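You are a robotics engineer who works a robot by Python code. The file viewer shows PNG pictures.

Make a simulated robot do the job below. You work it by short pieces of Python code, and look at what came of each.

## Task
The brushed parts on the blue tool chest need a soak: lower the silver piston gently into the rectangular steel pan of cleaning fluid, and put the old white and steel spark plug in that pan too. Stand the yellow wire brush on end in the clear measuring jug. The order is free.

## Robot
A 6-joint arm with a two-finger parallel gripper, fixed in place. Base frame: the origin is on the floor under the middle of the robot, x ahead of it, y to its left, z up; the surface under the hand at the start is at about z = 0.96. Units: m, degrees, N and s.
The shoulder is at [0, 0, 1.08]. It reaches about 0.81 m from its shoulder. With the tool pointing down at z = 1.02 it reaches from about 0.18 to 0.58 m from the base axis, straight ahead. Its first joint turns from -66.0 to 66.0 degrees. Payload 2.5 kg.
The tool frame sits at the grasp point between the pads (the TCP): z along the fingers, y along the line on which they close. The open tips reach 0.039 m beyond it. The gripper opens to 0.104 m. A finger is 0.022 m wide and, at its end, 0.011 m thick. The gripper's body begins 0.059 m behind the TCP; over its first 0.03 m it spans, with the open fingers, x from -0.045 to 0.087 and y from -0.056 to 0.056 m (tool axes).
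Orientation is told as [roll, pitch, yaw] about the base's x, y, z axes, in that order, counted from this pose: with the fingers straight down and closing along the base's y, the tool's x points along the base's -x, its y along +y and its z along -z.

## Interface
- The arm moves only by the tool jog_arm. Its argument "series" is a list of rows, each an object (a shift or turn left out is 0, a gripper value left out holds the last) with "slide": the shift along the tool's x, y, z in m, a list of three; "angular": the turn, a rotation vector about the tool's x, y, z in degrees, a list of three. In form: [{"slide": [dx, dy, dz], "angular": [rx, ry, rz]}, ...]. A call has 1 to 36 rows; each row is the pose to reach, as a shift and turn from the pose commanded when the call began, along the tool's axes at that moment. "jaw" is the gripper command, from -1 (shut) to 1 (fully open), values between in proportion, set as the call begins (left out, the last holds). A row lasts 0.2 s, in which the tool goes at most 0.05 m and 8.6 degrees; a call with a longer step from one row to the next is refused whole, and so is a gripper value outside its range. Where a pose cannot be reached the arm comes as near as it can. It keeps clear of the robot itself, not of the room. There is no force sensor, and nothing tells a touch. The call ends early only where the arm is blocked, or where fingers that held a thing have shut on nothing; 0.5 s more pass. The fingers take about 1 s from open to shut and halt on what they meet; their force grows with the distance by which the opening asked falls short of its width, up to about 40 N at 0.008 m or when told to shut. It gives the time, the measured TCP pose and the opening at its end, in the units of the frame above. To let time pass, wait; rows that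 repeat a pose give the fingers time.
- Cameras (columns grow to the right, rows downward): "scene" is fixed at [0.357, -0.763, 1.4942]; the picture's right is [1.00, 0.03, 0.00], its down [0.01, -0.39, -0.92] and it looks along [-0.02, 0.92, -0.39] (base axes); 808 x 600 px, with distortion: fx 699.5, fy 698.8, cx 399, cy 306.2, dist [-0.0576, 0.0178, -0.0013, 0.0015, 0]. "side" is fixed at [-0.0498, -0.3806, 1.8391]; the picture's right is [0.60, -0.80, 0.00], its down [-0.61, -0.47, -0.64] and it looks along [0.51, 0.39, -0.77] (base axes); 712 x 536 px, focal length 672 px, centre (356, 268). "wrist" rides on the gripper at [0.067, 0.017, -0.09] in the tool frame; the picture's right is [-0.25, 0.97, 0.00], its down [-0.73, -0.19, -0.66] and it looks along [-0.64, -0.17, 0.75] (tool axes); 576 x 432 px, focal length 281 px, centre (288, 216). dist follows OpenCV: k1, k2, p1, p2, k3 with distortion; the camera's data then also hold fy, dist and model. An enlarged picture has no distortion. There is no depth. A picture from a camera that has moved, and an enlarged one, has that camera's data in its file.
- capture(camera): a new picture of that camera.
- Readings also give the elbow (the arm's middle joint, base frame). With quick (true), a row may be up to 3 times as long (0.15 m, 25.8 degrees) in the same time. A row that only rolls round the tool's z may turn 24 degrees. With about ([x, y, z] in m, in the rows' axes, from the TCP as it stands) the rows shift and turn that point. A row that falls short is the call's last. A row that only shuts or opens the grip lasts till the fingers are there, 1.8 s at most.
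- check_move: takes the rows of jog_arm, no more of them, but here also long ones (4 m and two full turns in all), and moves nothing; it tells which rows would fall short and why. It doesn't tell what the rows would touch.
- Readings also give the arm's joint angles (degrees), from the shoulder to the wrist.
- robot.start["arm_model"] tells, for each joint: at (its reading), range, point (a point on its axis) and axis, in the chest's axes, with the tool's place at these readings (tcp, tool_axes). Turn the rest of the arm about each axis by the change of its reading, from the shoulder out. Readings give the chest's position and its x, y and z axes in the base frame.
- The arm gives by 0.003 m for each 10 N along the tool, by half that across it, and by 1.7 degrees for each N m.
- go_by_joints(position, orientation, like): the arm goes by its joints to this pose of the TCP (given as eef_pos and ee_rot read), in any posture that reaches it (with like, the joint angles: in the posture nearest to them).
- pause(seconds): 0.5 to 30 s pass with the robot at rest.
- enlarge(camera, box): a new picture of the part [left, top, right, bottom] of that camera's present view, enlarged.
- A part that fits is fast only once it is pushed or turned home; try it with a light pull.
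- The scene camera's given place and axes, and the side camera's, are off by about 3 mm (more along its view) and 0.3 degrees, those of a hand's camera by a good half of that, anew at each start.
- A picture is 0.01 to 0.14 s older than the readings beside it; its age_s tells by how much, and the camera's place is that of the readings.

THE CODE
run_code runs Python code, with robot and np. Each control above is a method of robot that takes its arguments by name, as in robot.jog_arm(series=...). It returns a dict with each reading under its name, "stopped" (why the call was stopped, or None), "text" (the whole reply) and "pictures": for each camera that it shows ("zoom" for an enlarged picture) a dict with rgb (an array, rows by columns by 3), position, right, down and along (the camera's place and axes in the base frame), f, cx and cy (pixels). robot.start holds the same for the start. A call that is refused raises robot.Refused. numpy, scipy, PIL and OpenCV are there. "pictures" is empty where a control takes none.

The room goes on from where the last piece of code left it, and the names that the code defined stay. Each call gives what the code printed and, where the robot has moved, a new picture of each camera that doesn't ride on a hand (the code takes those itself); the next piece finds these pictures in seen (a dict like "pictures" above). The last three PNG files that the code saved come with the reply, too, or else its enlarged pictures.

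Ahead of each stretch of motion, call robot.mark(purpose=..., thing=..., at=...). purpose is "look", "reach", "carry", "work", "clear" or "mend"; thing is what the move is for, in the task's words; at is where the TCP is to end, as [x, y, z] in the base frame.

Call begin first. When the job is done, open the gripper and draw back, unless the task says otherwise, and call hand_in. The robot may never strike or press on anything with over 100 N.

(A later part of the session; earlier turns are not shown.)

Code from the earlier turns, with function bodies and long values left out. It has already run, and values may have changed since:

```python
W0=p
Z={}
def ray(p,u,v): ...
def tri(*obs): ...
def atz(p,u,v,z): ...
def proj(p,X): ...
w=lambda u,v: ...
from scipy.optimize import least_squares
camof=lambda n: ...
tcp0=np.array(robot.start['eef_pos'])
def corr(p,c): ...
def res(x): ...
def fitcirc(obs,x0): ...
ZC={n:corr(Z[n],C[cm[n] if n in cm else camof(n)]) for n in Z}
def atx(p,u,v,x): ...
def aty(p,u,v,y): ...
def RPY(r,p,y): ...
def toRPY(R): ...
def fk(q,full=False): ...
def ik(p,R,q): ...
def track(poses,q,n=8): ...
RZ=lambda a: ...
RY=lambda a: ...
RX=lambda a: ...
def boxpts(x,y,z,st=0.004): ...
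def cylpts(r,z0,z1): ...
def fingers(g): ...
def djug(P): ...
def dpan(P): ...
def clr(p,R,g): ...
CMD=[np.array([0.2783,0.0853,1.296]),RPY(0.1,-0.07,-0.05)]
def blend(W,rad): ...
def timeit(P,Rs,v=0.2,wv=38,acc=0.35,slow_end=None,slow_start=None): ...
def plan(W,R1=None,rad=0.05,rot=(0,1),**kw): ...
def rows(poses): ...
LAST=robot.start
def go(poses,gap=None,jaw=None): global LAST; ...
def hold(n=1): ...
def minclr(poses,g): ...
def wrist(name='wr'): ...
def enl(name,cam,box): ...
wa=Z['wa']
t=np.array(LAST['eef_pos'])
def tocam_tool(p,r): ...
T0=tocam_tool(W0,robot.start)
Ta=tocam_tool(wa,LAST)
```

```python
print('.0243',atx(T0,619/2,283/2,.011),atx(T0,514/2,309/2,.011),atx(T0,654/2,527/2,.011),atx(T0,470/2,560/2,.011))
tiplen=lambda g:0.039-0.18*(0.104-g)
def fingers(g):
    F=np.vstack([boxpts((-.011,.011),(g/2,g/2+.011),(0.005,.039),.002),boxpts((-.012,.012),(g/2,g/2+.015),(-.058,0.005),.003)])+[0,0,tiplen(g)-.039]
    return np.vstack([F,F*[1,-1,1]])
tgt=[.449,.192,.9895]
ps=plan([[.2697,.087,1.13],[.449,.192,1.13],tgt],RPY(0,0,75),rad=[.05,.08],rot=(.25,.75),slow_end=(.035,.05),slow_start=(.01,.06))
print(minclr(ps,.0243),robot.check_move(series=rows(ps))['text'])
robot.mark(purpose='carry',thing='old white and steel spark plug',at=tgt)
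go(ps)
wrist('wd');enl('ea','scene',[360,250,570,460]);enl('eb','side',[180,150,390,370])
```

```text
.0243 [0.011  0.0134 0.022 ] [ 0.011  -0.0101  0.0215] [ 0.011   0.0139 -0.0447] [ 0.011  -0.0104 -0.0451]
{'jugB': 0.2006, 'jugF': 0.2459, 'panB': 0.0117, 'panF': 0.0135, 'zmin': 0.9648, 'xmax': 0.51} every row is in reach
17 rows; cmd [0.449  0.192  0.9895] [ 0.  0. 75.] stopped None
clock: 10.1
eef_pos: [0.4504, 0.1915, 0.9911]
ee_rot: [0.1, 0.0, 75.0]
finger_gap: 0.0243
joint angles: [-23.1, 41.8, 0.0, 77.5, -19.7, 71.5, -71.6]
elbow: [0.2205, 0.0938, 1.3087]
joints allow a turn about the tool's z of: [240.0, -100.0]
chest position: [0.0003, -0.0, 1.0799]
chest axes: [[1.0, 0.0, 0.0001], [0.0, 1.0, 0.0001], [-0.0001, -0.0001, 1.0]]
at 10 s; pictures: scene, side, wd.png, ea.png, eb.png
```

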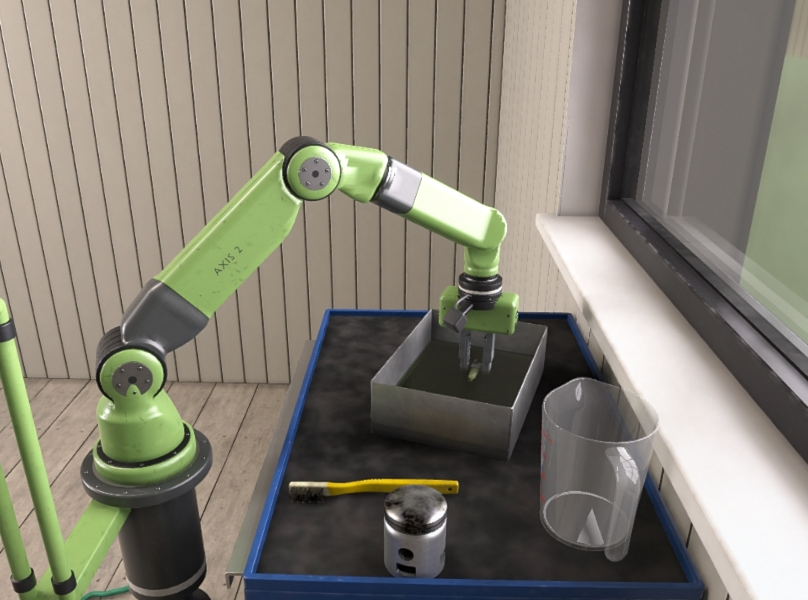

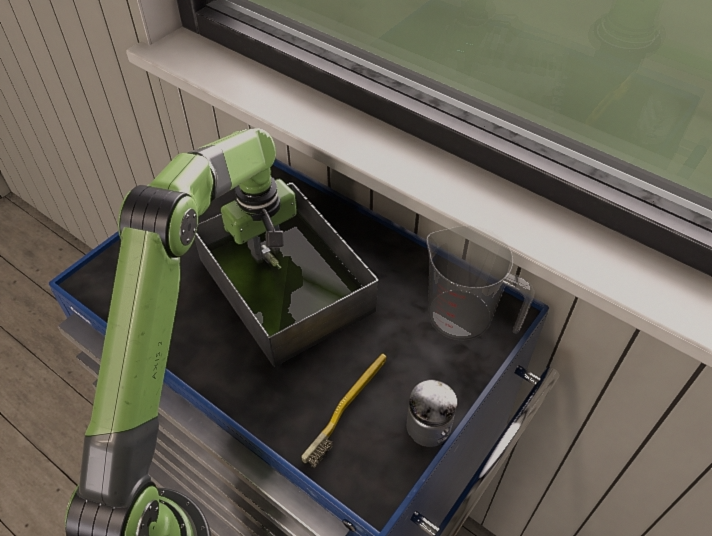

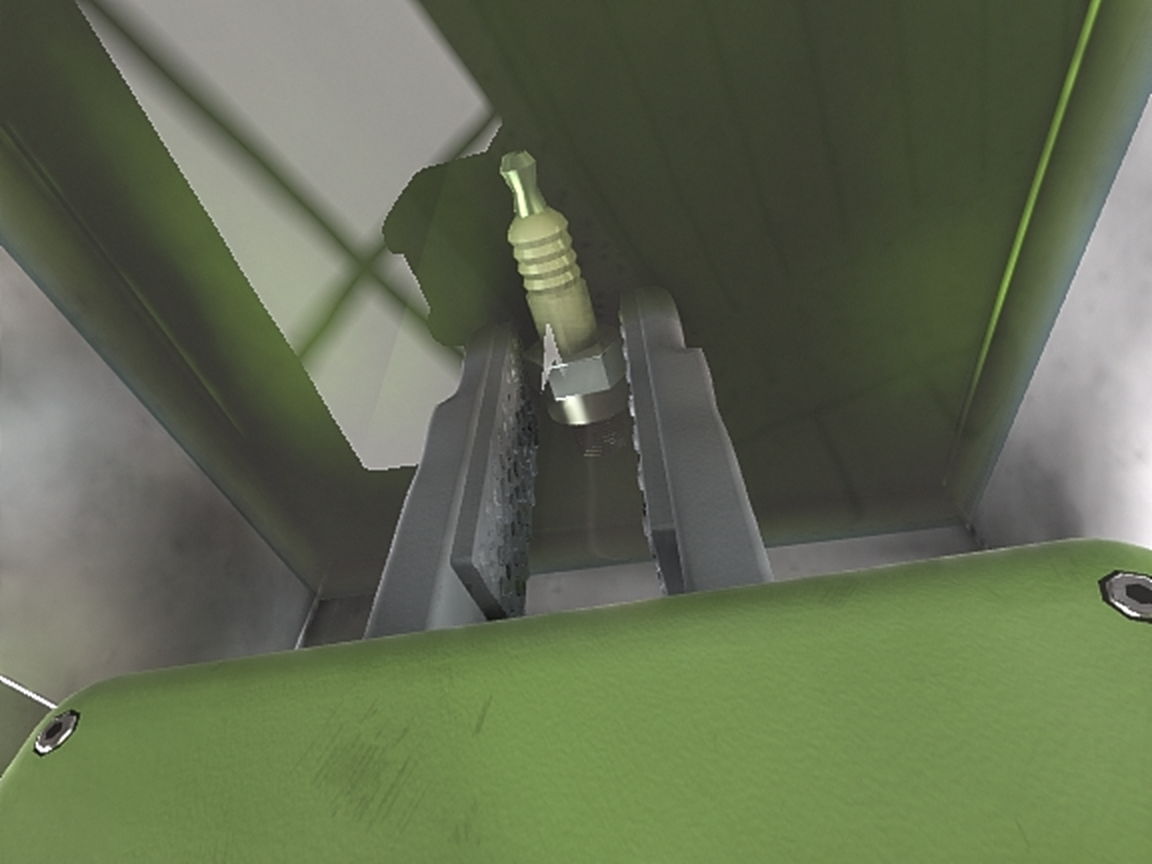

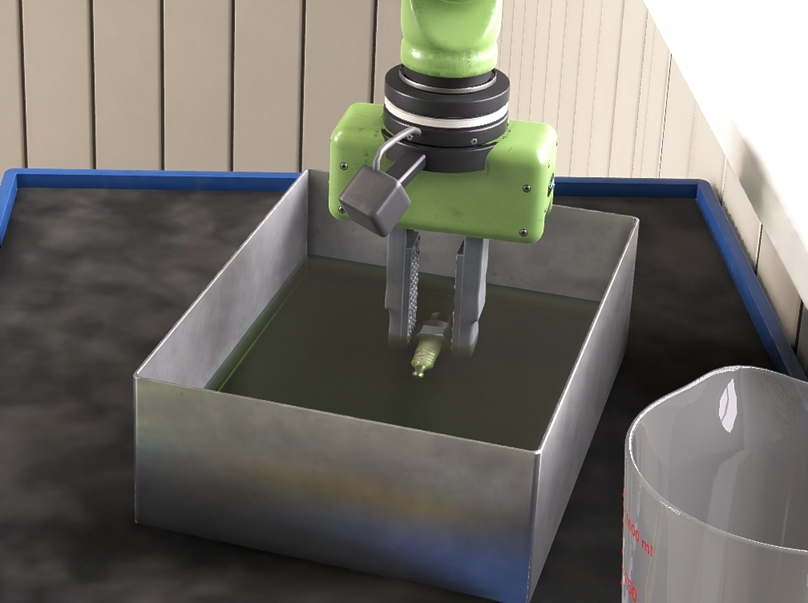

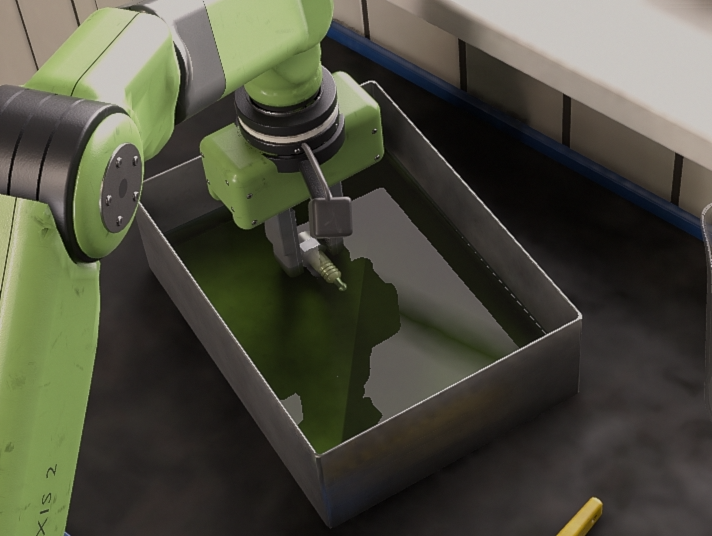

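```python
robot.mark(purpose='clear',thing='old white and steel spark plug',at=[.445,.178,1.07])
go(hold(2)+plan([[.449,.192,1.04],[.445,.178,1.07]],rad=.02,slow_start=(.02,.07)),gap=.036)
tgt=[.3585,-.1972,1.029]
ps=plan([[.425,.10,1.145],[.3585,-.1972,1.155],tgt],RPY(0,0,45),rad=[.08,.068],rot=(0,.7),slow_end=(.03,.08))
print(minclr(ps,.086),robot.check_move(series=rows(ps))['text'])
robot.mark(purpose='reach',thing='silver piston',at=tgt)
go(ps,gap=.086)
wrist('we');enl('ea','scene',[330,420,510,590]);enl('eb','side',[215,215,335,320])
```

```text
8 rows; cmd [0.445 0.178 1.07 ] [ 0.  0. 75.] stopped None
clock: 12.5
eef_pos: [0.4454, 0.1782, 1.0711]
ee_rot: [0.0, -0.1, 75.0]
finger_gap: 0.0364
joint angles: [-21.8, 35.3, 0.0, 72.0, -25.1, 86.3, -78.3]
elbow: [0.1987, 0.0802, 1.333]
joints allow a turn about the tool's z of: [250.0, -90.0]
chest position: [0.0004, -0.0, 1.0799]
chest axes: [[1.0, 0.0, 0.0], [0.0, 1.0, 0.0], [0.0, 0.0, 1.0]]
{'jugB': 0.0917, 'jugF': 0.0615, 'panB': 0.1001, 'panF': 0.0389, 'zmin': 0.9932, 'xmax': 0.505} every row is in reach
17 rows; cmd [ 0.3585 -0.1972  1.029 ] [ 0.  0. 45.] stopped None
clock: 16.3
eef_pos: [0.358, -0.1971, 1.0304]
ee_rot: [0.2, -0.1, 45.0]
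finger_gap: 0.0857
joint angles: [28.9, 26.0, 0.0, 97.7, -17.9, 66.2, -92.1]
elbow: [0.1467, -0.0818, 1.3667]
joints allow a turn about the tool's z of: [260.0, -80.0]
chest position: [0.0004, -0.0, 1.0799]
chest axes: [[1.0, 0.0, 0.0], [0.0, 1.0, 0.0], [0.0, 0.0, 1.0]]
at 16 s; pictures: scene, side, we.png, ea.png, eb.png
```

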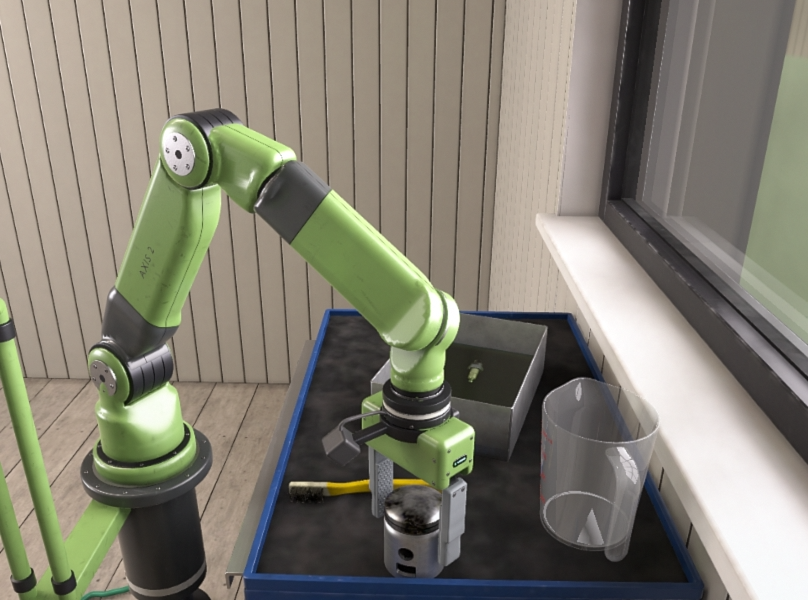

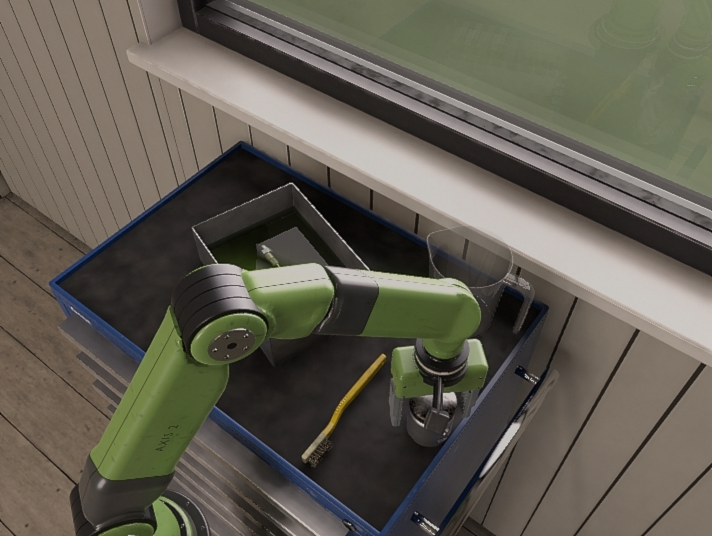

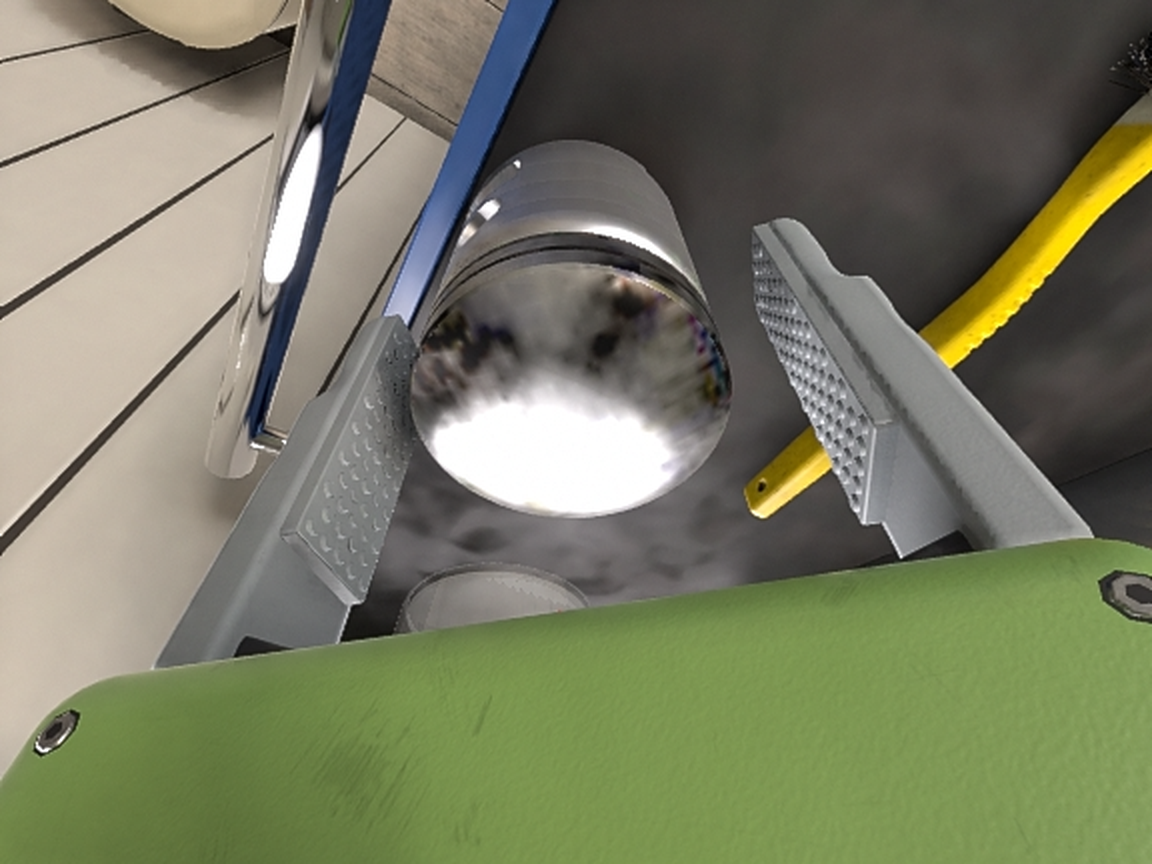

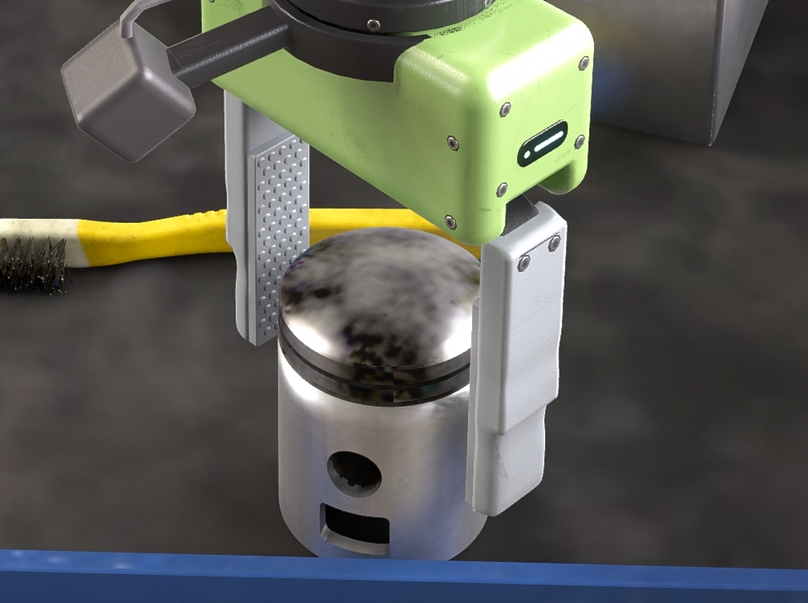

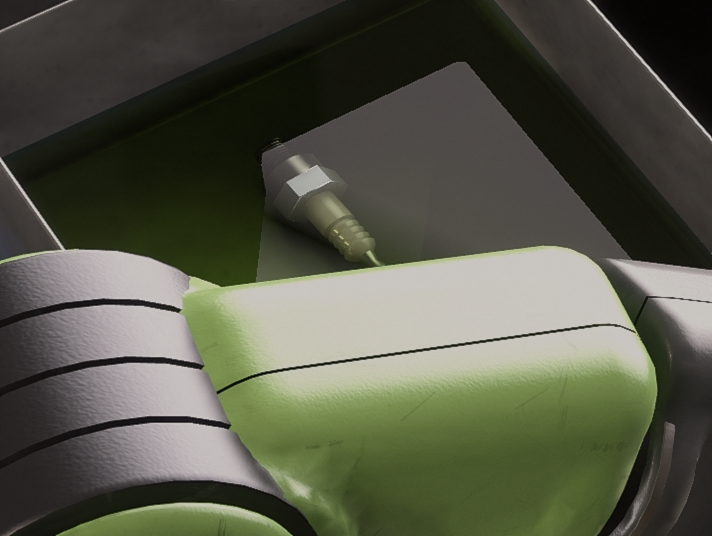

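```python
ZC['we']=Z['we']
def fitc(obs,z):
    s=least_squares(lambda x:[np.linalg.norm(atz(ZC[n],u,v,z)[:2]-x[:2])-x[2] for n,u,v in obs],[.358,-.197,.03]);return s.x,abs(s.fun).max()
print(fitc([('we',u/2,v/2) for u,v in[(411,395),(731,385),(570,264),(575,518),(470,490),(690,475),(470,295),(680,300)]],1.030))
print(fitc([('we',u/2,v/2) for u,v in[(570,140),(500,168),(640,165),(668,200),(475,200)]],.9585))
enl('pa','scene',[450,350,500,390]);enl('pb','side',[245,232,295,272]);enl('bw','wrist',[350,0,576,280])
```

```text
(array([ 0.3602, -0.1966,  0.0321]), np.float64(0.0002864622328920402))
(array([ 0.3582, -0.1978,  0.0313]), np.float64(0.00013918420434725146))
at 16 s; pictures: pa.png, pb.png, bw.png
```

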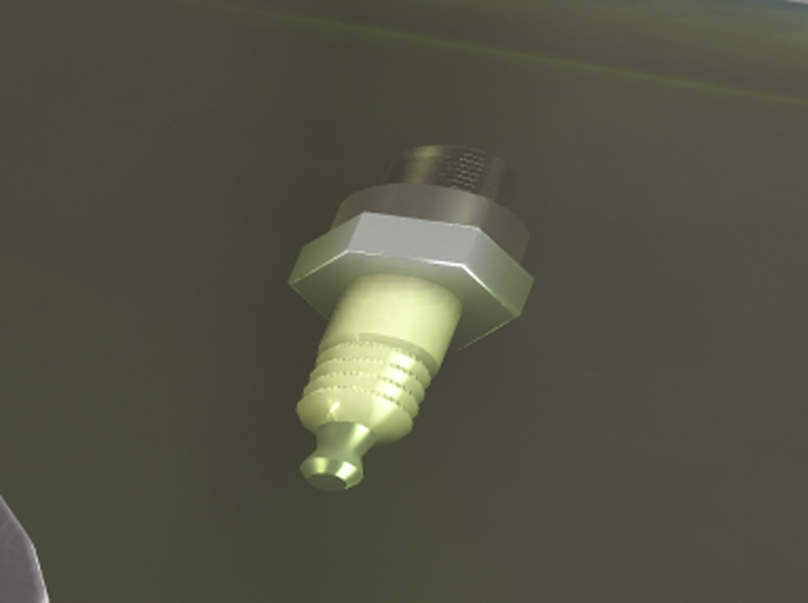

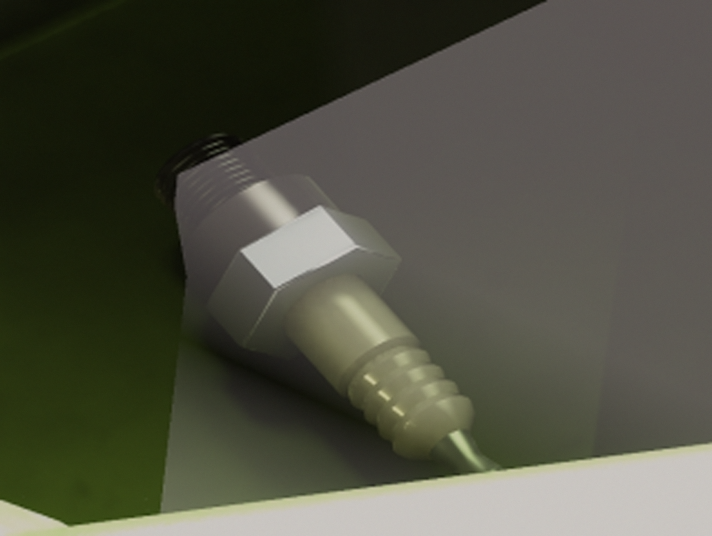

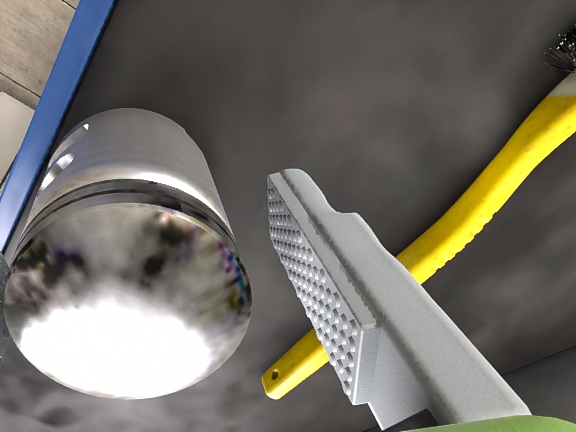

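```python
for a,b in [((347,249),(277,288)),((464,265),(358,247)),((363,212),(242,249)),((480,227),(323,206))]:
    print(tri((ZC['pa'],*a),(ZC['pb'],*b)))
robot.mark(purpose='reach',thing='silver piston',at=[.3585,-.1972,1.029])
go(hold(1),jaw=-1)
wrist('wf')
```

```text
(array([0.4437, 0.1904, 0.9834]), [0.0, 0.0])
(array([0.4552, 0.187 , 0.9834]), [0.0002, 0.0002])
(array([0.4458, 0.1982, 0.9835]), [0.0, 0.0])
(array([0.4575, 0.195 , 0.9836]), [0.0002, 0.0002])
1 rows; cmd [ 0.3585 -0.1972  1.029 ] [ 0.  0. 45.] stopped None
clock: 17.4
eef_pos: [0.358, -0.197, 1.0302]
ee_rot: [0.2, -0.1, 45.0]
finger_gap: 0.0633
joint angles: [28.9, 26.0, 0.0, 97.7, -17.8, 66.2, -92.1]
elbow: [0.1467, -0.0818, 1.3667]
joints allow a turn about the tool's z of: [260.0, -80.0]
chest position: [0.0004, -0.0, 1.0799]
chest axes: [[1.0, 0.0, 0.0], [0.0, 1.0, 0.0], [0.0, 0.0, 1.0]]
at 17 s; pictures: scene, side, wf.png
```

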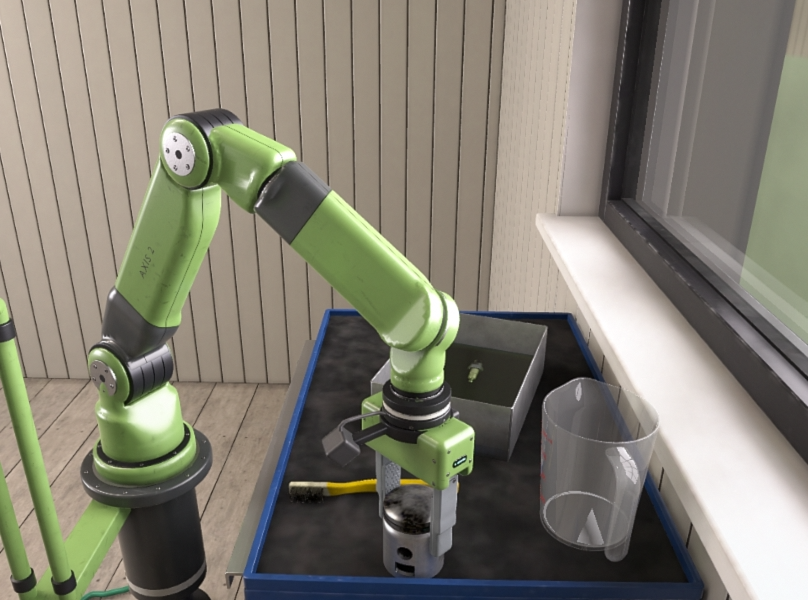

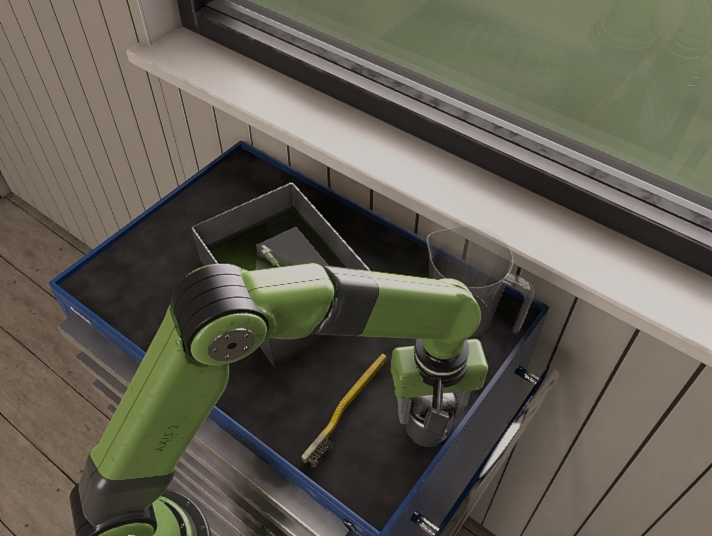

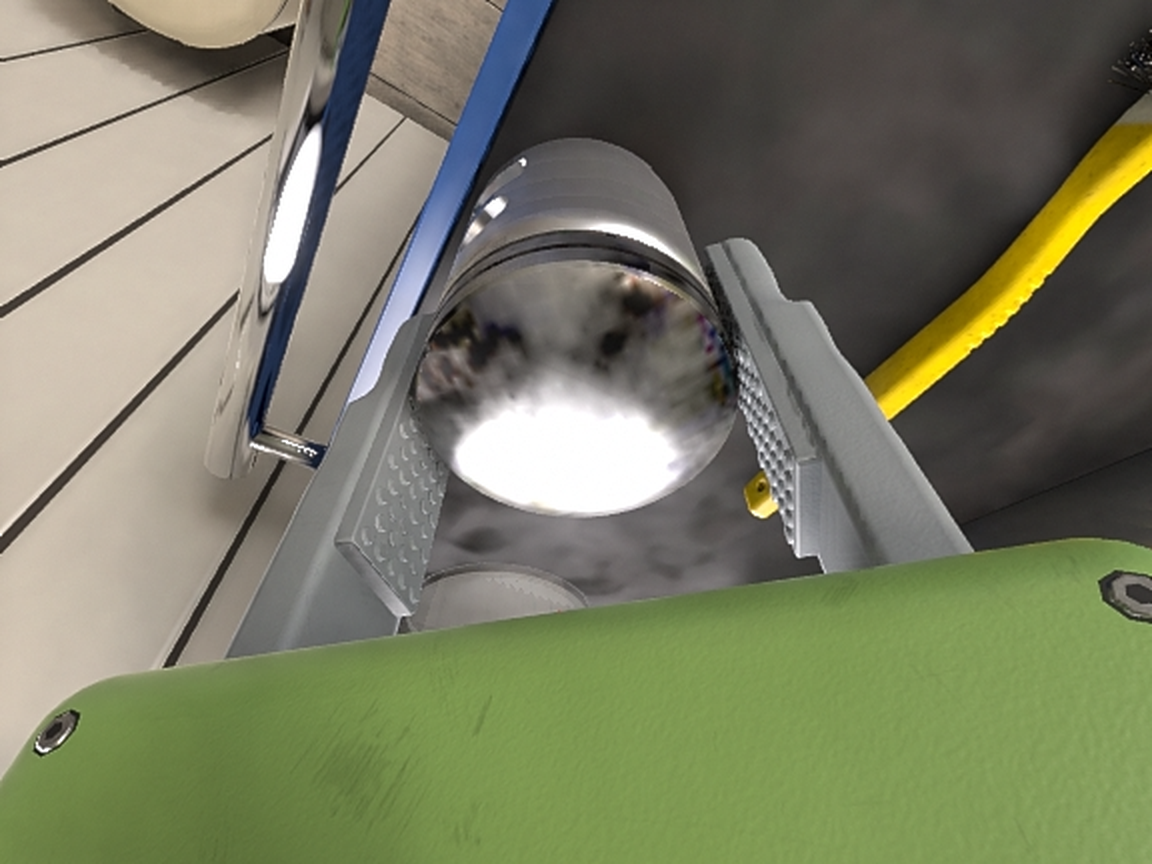

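```python
tgt=[.413,.084,1.0322]
ps=plan([[.3585,-.1972,1.15],[.413,.084,1.15],tgt],RPY(0,0,22),rad=[.095,.065],rot=(.15,.75),acc=.28,slow_end=(.04,.025),slow_start=(.01,.06))
print(minclr(ps,.063),robot.check_move(series=rows(ps))['text'])
PIS=cylpts(.032,0,.072)
print('piston-pan',min(dpan(PIS@R.T+p) for p,R in ps))
robot.mark(purpose='carry',thing='silver piston',at=tgt)
go(ps)
wrist('wg');enl('ea','scene',[340,260,560,470]);enl('eb','side',[190,170,390,370])
```

```text
{'jugB': 0.0917, 'jugF': 0.0804, 'panB': 0.0544, 'panF': 0.0354, 'zmin': 1.0006, 'xmax': 0.465} every row is in reach
piston-pan 0.037346518044679075
23 rows; cmd [0.413  0.084  1.0322] [ 0.  0. 22.] stopped None
clock: 22.3
eef_pos: [0.413, 0.0854, 1.033]
ee_rot: [0.1, 0.1, 22.0]
finger_gap: 0.0633
joint angles: [-11.5, 27.7, 0.0, 93.8, -18.8, 68.8, -29.5]
elbow: [0.1732, 0.0337, 1.3599]
joints allow a turn about the tool's z of: [200.0, -140.0]
chest position: [0.0004, -0.0, 1.0799]
chest axes: [[1.0, 0.0, 0.0], [0.0, 1.0, 0.0], [0.0, 0.0, 1.0]]
at 22 s; pictures: scene, side, wg.png, ea.png, eb.png
```

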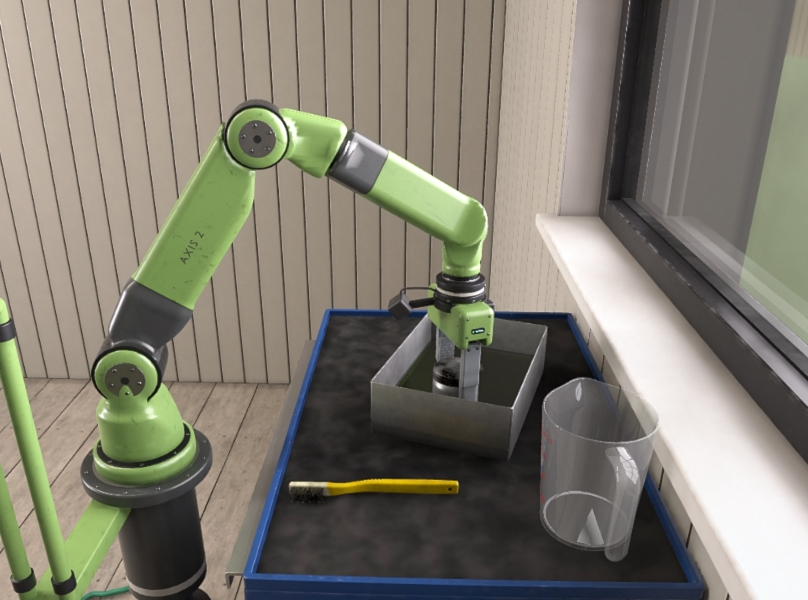

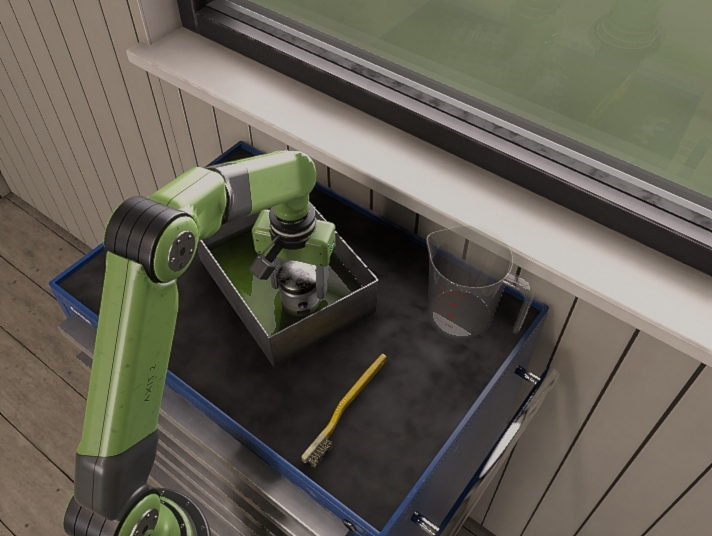

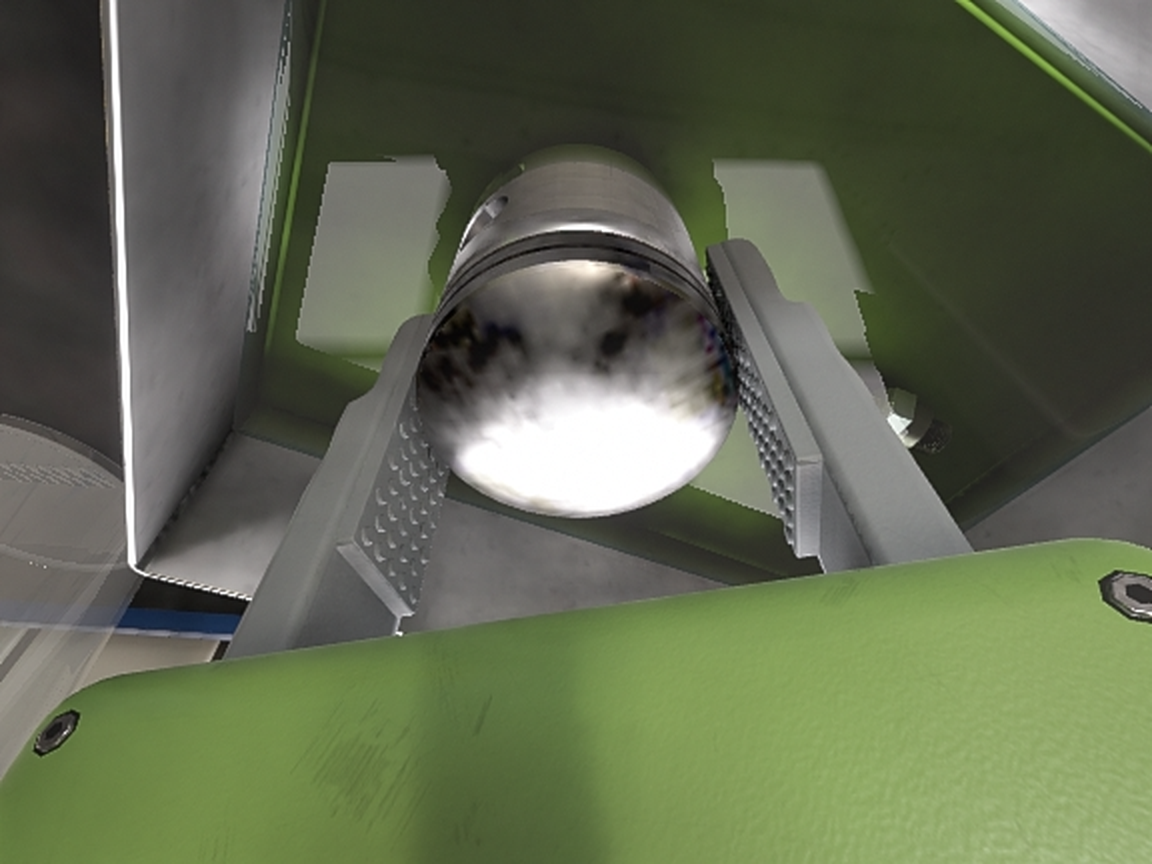

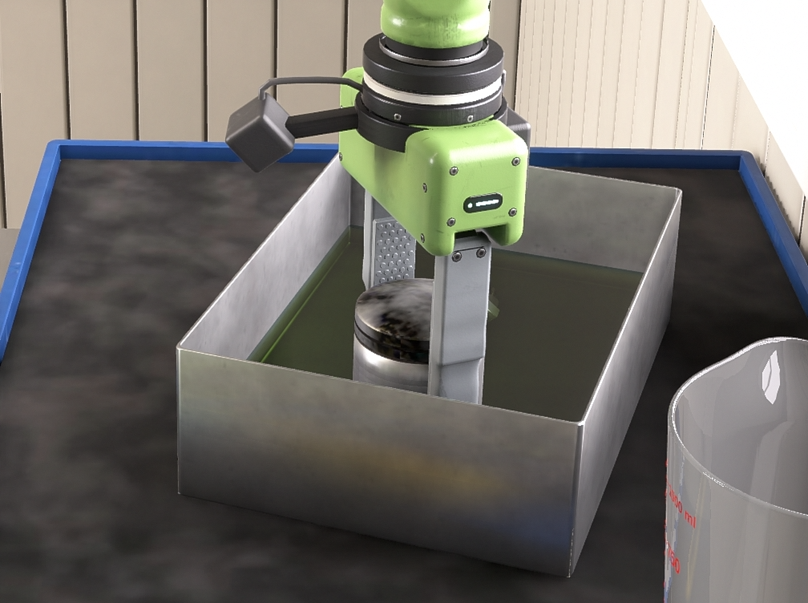

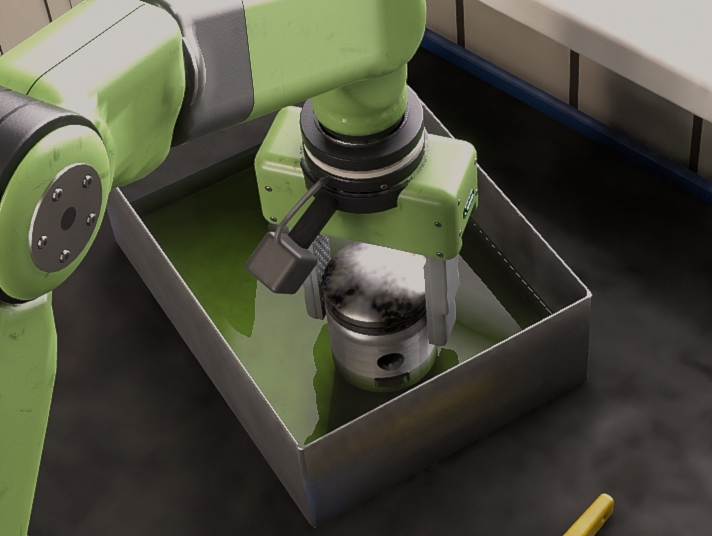

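```python
enl('ha','scene',[385,460,470,515]);enl('hb','side',[335,345,405,400]);enl('hc','side',[285,420,355,475])
```

```text
at 22 s; pictures: ha.png, hb.png, hc.png
```

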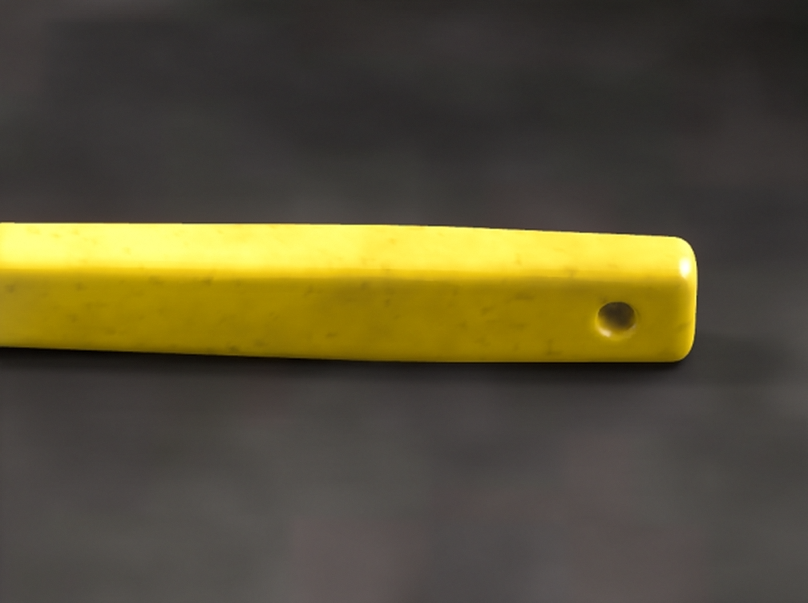

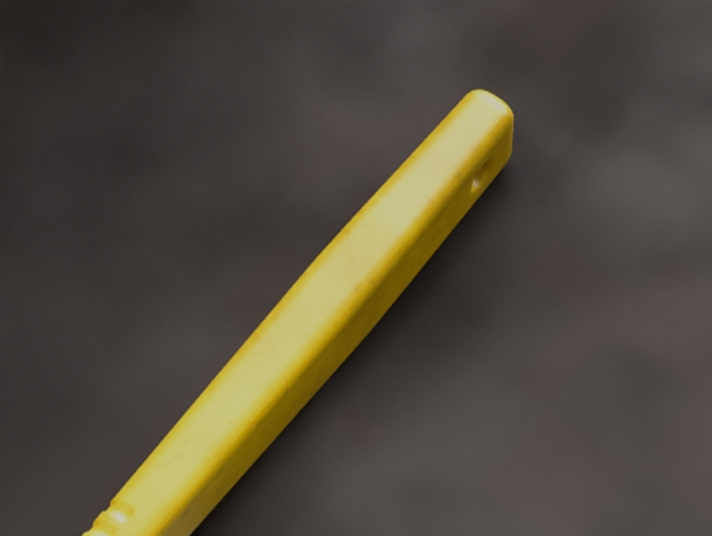

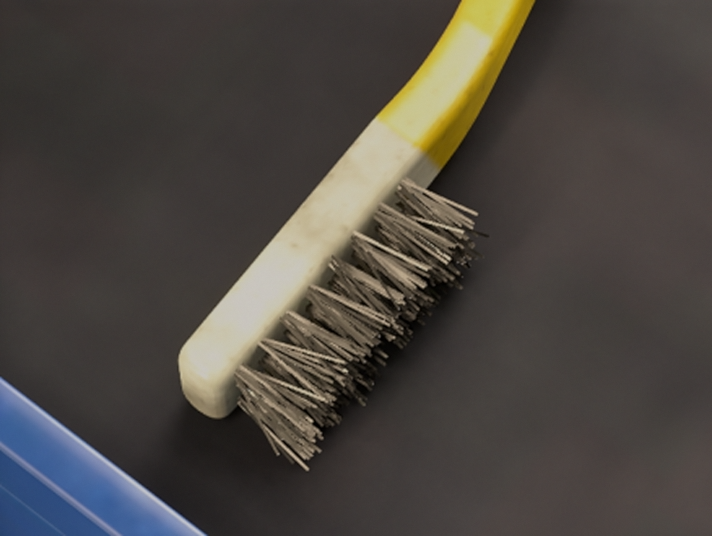

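```python
print('hole',tri((ZC['ha'],617,320),(ZC['hb'],481,180),(Z['bw'],275,376)))
print('colour change top front',tri((ZC['b1'],380,275),(ZC['hc'],424,152)),'top back',tri((ZC['b1'],381,238),(ZC['hc'],378,119)))
zt=.9715
print('side back edge',[atz(ZC['hb'],u,v,zt) for u,v in[(470,92),(400,166),(330,243),(240,346),(130,478)]])
print('scene back edge',[atz(ZC['ha'],u,v,zt) for u,v in[(680,237),(550,231),(400,226),(200,224),(10,223)]])
print('side front bottom',[atz(ZC['hb'],u,v,.9595) for u,v in[(508,160),(400,298),(300,412),(200,523)]])
print('scene front bottom',[atz(ZC['ha'],u,v,.9595) for u,v in[(680,361),(550,362),(400,361),(200,355),(10,347)]])
print('side front top',[atz(ZC['hb'],u,v,zt) for u,v in[(510,118),(400,248),(300,368),(200,486)]])
print('scene front top',[atz(ZC['ha'],u,v,zt) for u,v in[(680,280),(550,278),(400,274),(200,275),(10,272)]])
print('head end',aty(ZC['b1'],76,275,-.094),atz(ZC['hc'],196,377,zt),'handle end',aty(ZC['ha'],697,290,-.085),'bristle',atz(ZC['hc'],308,468,.972))
```

```text
hole (array([ 0.4002, -0.0877,  0.9659]), [0.0007, 0.0008, 0.0007])
colour change top front (array([ 0.2553, -0.097 ,  0.9728]), [0.0003, 0.0003]) top back (array([ 0.2548, -0.089 ,  0.9735]), [0.0, 0.0])
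side back edge [array([ 0.4085, -0.0796,  0.9715]), array([ 0.3911, -0.0789,  0.9715]), array([ 0.3736, -0.0785,  0.9715]), array([ 0.3511, -0.0784,  0.9715]), array([ 0.3233, -0.079 ,  0.9715])]
scene back edge [array([ 0.4089, -0.0782,  0.9715]), array([ 0.3926, -0.0775,  0.9715]), array([ 0.3737, -0.0772,  0.9715]), array([ 0.3484, -0.0776,  0.9715]), array([ 0.3245, -0.0782,  0.9715])]
side front bottom [array([ 0.4083, -0.0875,  0.9595]), array([ 0.3782, -0.0887,  0.9595]), array([ 0.353 , -0.0884,  0.9595]), array([ 0.3289, -0.0878,  0.9595])]
scene front bottom [array([ 0.4089, -0.0873,  0.9595]), array([ 0.3926, -0.0881,  0.9595]), array([ 0.3738, -0.0885,  0.9595]), array([ 0.3487, -0.0882,  0.9595]), array([ 0.3248, -0.0874,  0.9595])]
side front top [array([ 0.4084, -0.0873,  0.9715]), array([ 0.3794, -0.0875,  0.9715]), array([ 0.3535, -0.0879,  0.9715]), array([ 0.3286, -0.0881,  0.9715])]
scene front top [array([ 0.4085, -0.0868,  0.9715]), array([ 0.3923, -0.0869,  0.9715]), array([ 0.3736, -0.0868,  0.9715]), array([ 0.3486, -0.0878,  0.9715]), array([ 0.3249, -0.088 ,  0.9715])]
head end [ 0.2102 -0.094   0.9695] [ 0.21   -0.0927  0.9715] handle end [ 0.4108 -0.085   0.9686] bristle [ 0.2091 -0.1137  0.972 ]
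at 22 s; pictures: none, as the robot has not moved
```

```python
robot.mark(purpose='clear',thing='silver piston',at=[.413,.084,1.088])
go(hold(3)+plan([[.413,.084,1.088]],slow_start=(.01,.07)),gap=.083)
al=18;Rg=RPY(0,al,0);tip=np.array([.380,-.0833,.9600+.011*np.sin(np.radians(al))]);pg=tip-Rg[:,2]*tiplen(.022);print(pg)
ps=plan([[.410,.04,1.105],[pg[0]+.012,pg[1],1.10],pg],Rg,rad=[.03,.06],rot=(0,.75),slow_end=(.025,.05))
print(minclr(ps,.03),robot.check_move(series=rows(ps))['text'])
robot.mark(purpose='reach',thing='yellow wire brush',at=[float(x) for x in pg])
go(ps,gap=.022)
wrist('wh');enl('ea','scene',[380,440,480,515]);enl('eb','side',[190,170,410,400])
```

```text
8 rows; cmd [0.413 0.084 1.088] [ 0.  0. 22.] stopped None
clock: 24.7
eef_pos: [0.4135, 0.0833, 1.0876]
ee_rot: [0.1, 0.1, 22.0]
finger_gap: 0.083
joint angles: [-11.5, 24.2, 0.0, 87.1, -23.2, 81.4, -33.9]
elbow: [0.1578, 0.0336, 1.371]
joints allow a turn about the tool's z of: [200.0, -130.0]
chest position: [0.0004, -0.0, 1.0799]
chest axes: [[1.0, 0.0, 0.0], [0.0, 1.0, 0.0], [0.0, 0.0, 1.0]]
[ 0.3875 -0.0833  0.9865]
{'jugB': 0.0267, 'jugF': 0.0653, 'panB': 0.0204, 'panF': 0.037, 'zmin': 0.9586, 'xmax': 0.504} every row is in reach
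12 rows; cmd [ 0.3875 -0.0833  0.9865] [-0. 18. -0.] stopped None
clock: 27.4
eef_pos: [0.3865, -0.082, 0.9871]
ee_rot: [-0.1, 18.0, 0.2]
finger_gap: 0.0216
joint angles: [10.3, 38.1, 0.0, 88.1, -28.0, 84.9, -33.3]
elbow: [0.2219, -0.0412, 1.3236]
joints allow a turn about the tool's z of: [200.0, -130.0]
chest position: [0.0004, -0.0, 1.0799]
chest axes: [[1.0, 0.0, 0.0], [0.0, 1.0, 0.0], [0.0, 0.0, 1.0]]
at 27 s; pictures: scene, side, wh.png, ea.png, eb.png
```

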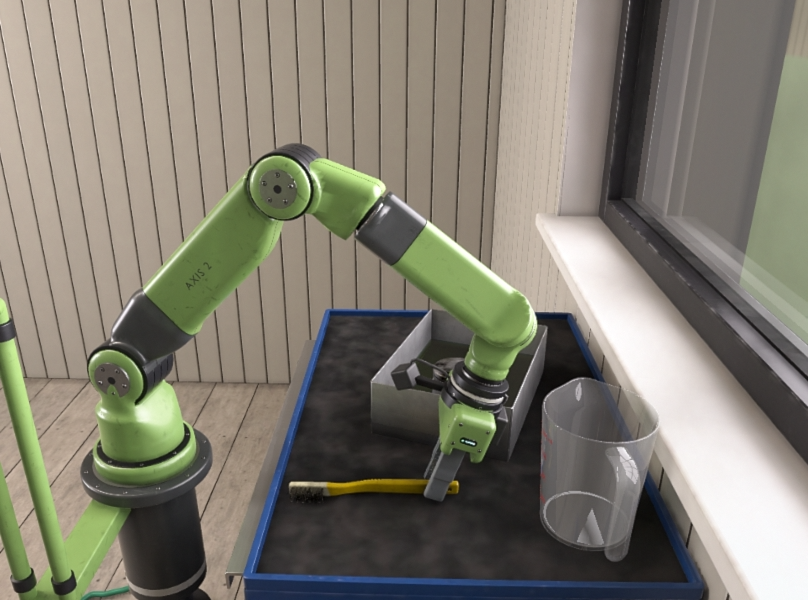

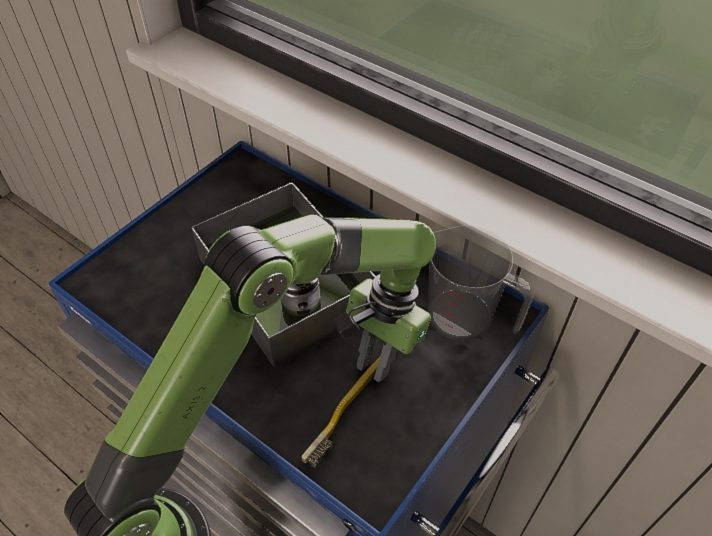

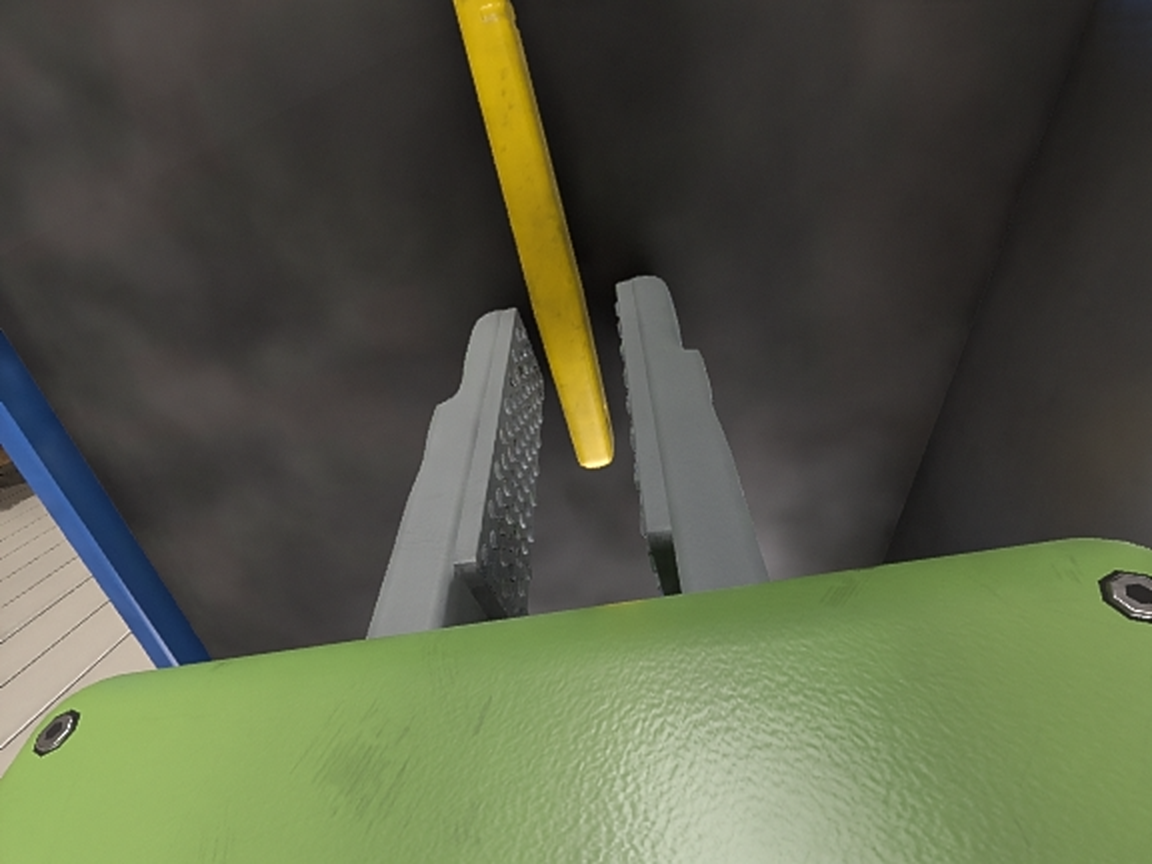

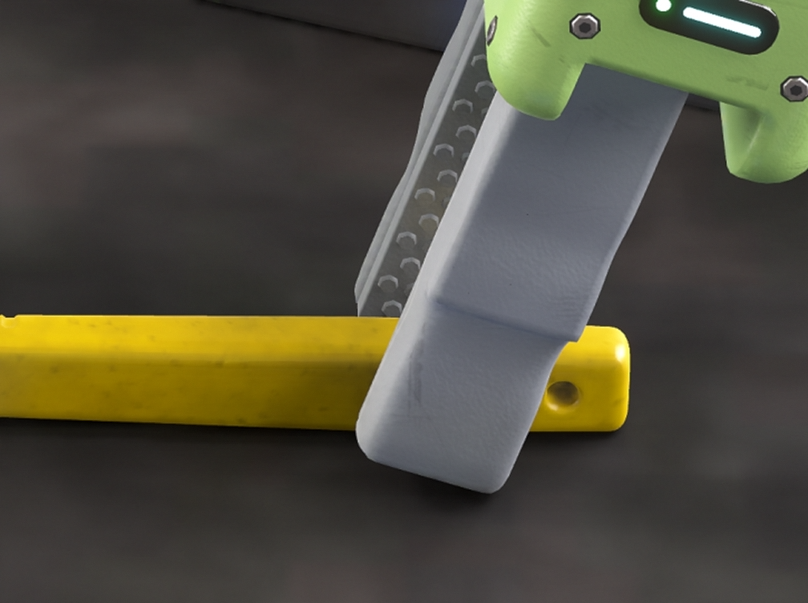

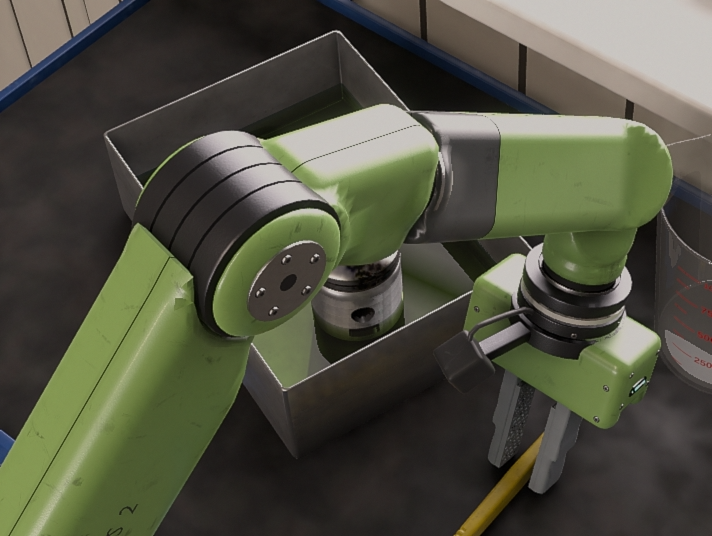

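```python
d=np.array([-.0005,-.001,-.002])
go([(CMD[0]+d*.6,CMD[1]),(CMD[0]+d,CMD[1]),(CMD[0]+d,CMD[1])],jaw=-1)
GR=LAST
wrist('wi');enl('ea','scene',[280,420,480,540]);enl('eb','side',[285,335,415,475])
```

```text
3 rows; cmd [ 0.387  -0.0843  0.9845] [-0. 18. -0.] stopped None
clock: 28.1
eef_pos: [0.3868, -0.0823, 0.9848]
ee_rot: [0.0, 18.0, 0.1]
finger_gap: 0.0095
joint angles: [10.4, 38.3, 0.0, 88.1, -27.9, 84.7, -33.3]
elbow: [0.2198, -0.0415, 1.3217]
joints allow a turn about the tool's z of: [200.0, -140.0]
chest position: [0.0004, -0.0, 1.0799]
chest axes: [[1.0, 0.0, 0.0], [0.0, 1.0, 0.0], [0.0, 0.0, 1.0]]
at 28 s; pictures: scene, side, wi.png, ea.png, eb.png
```

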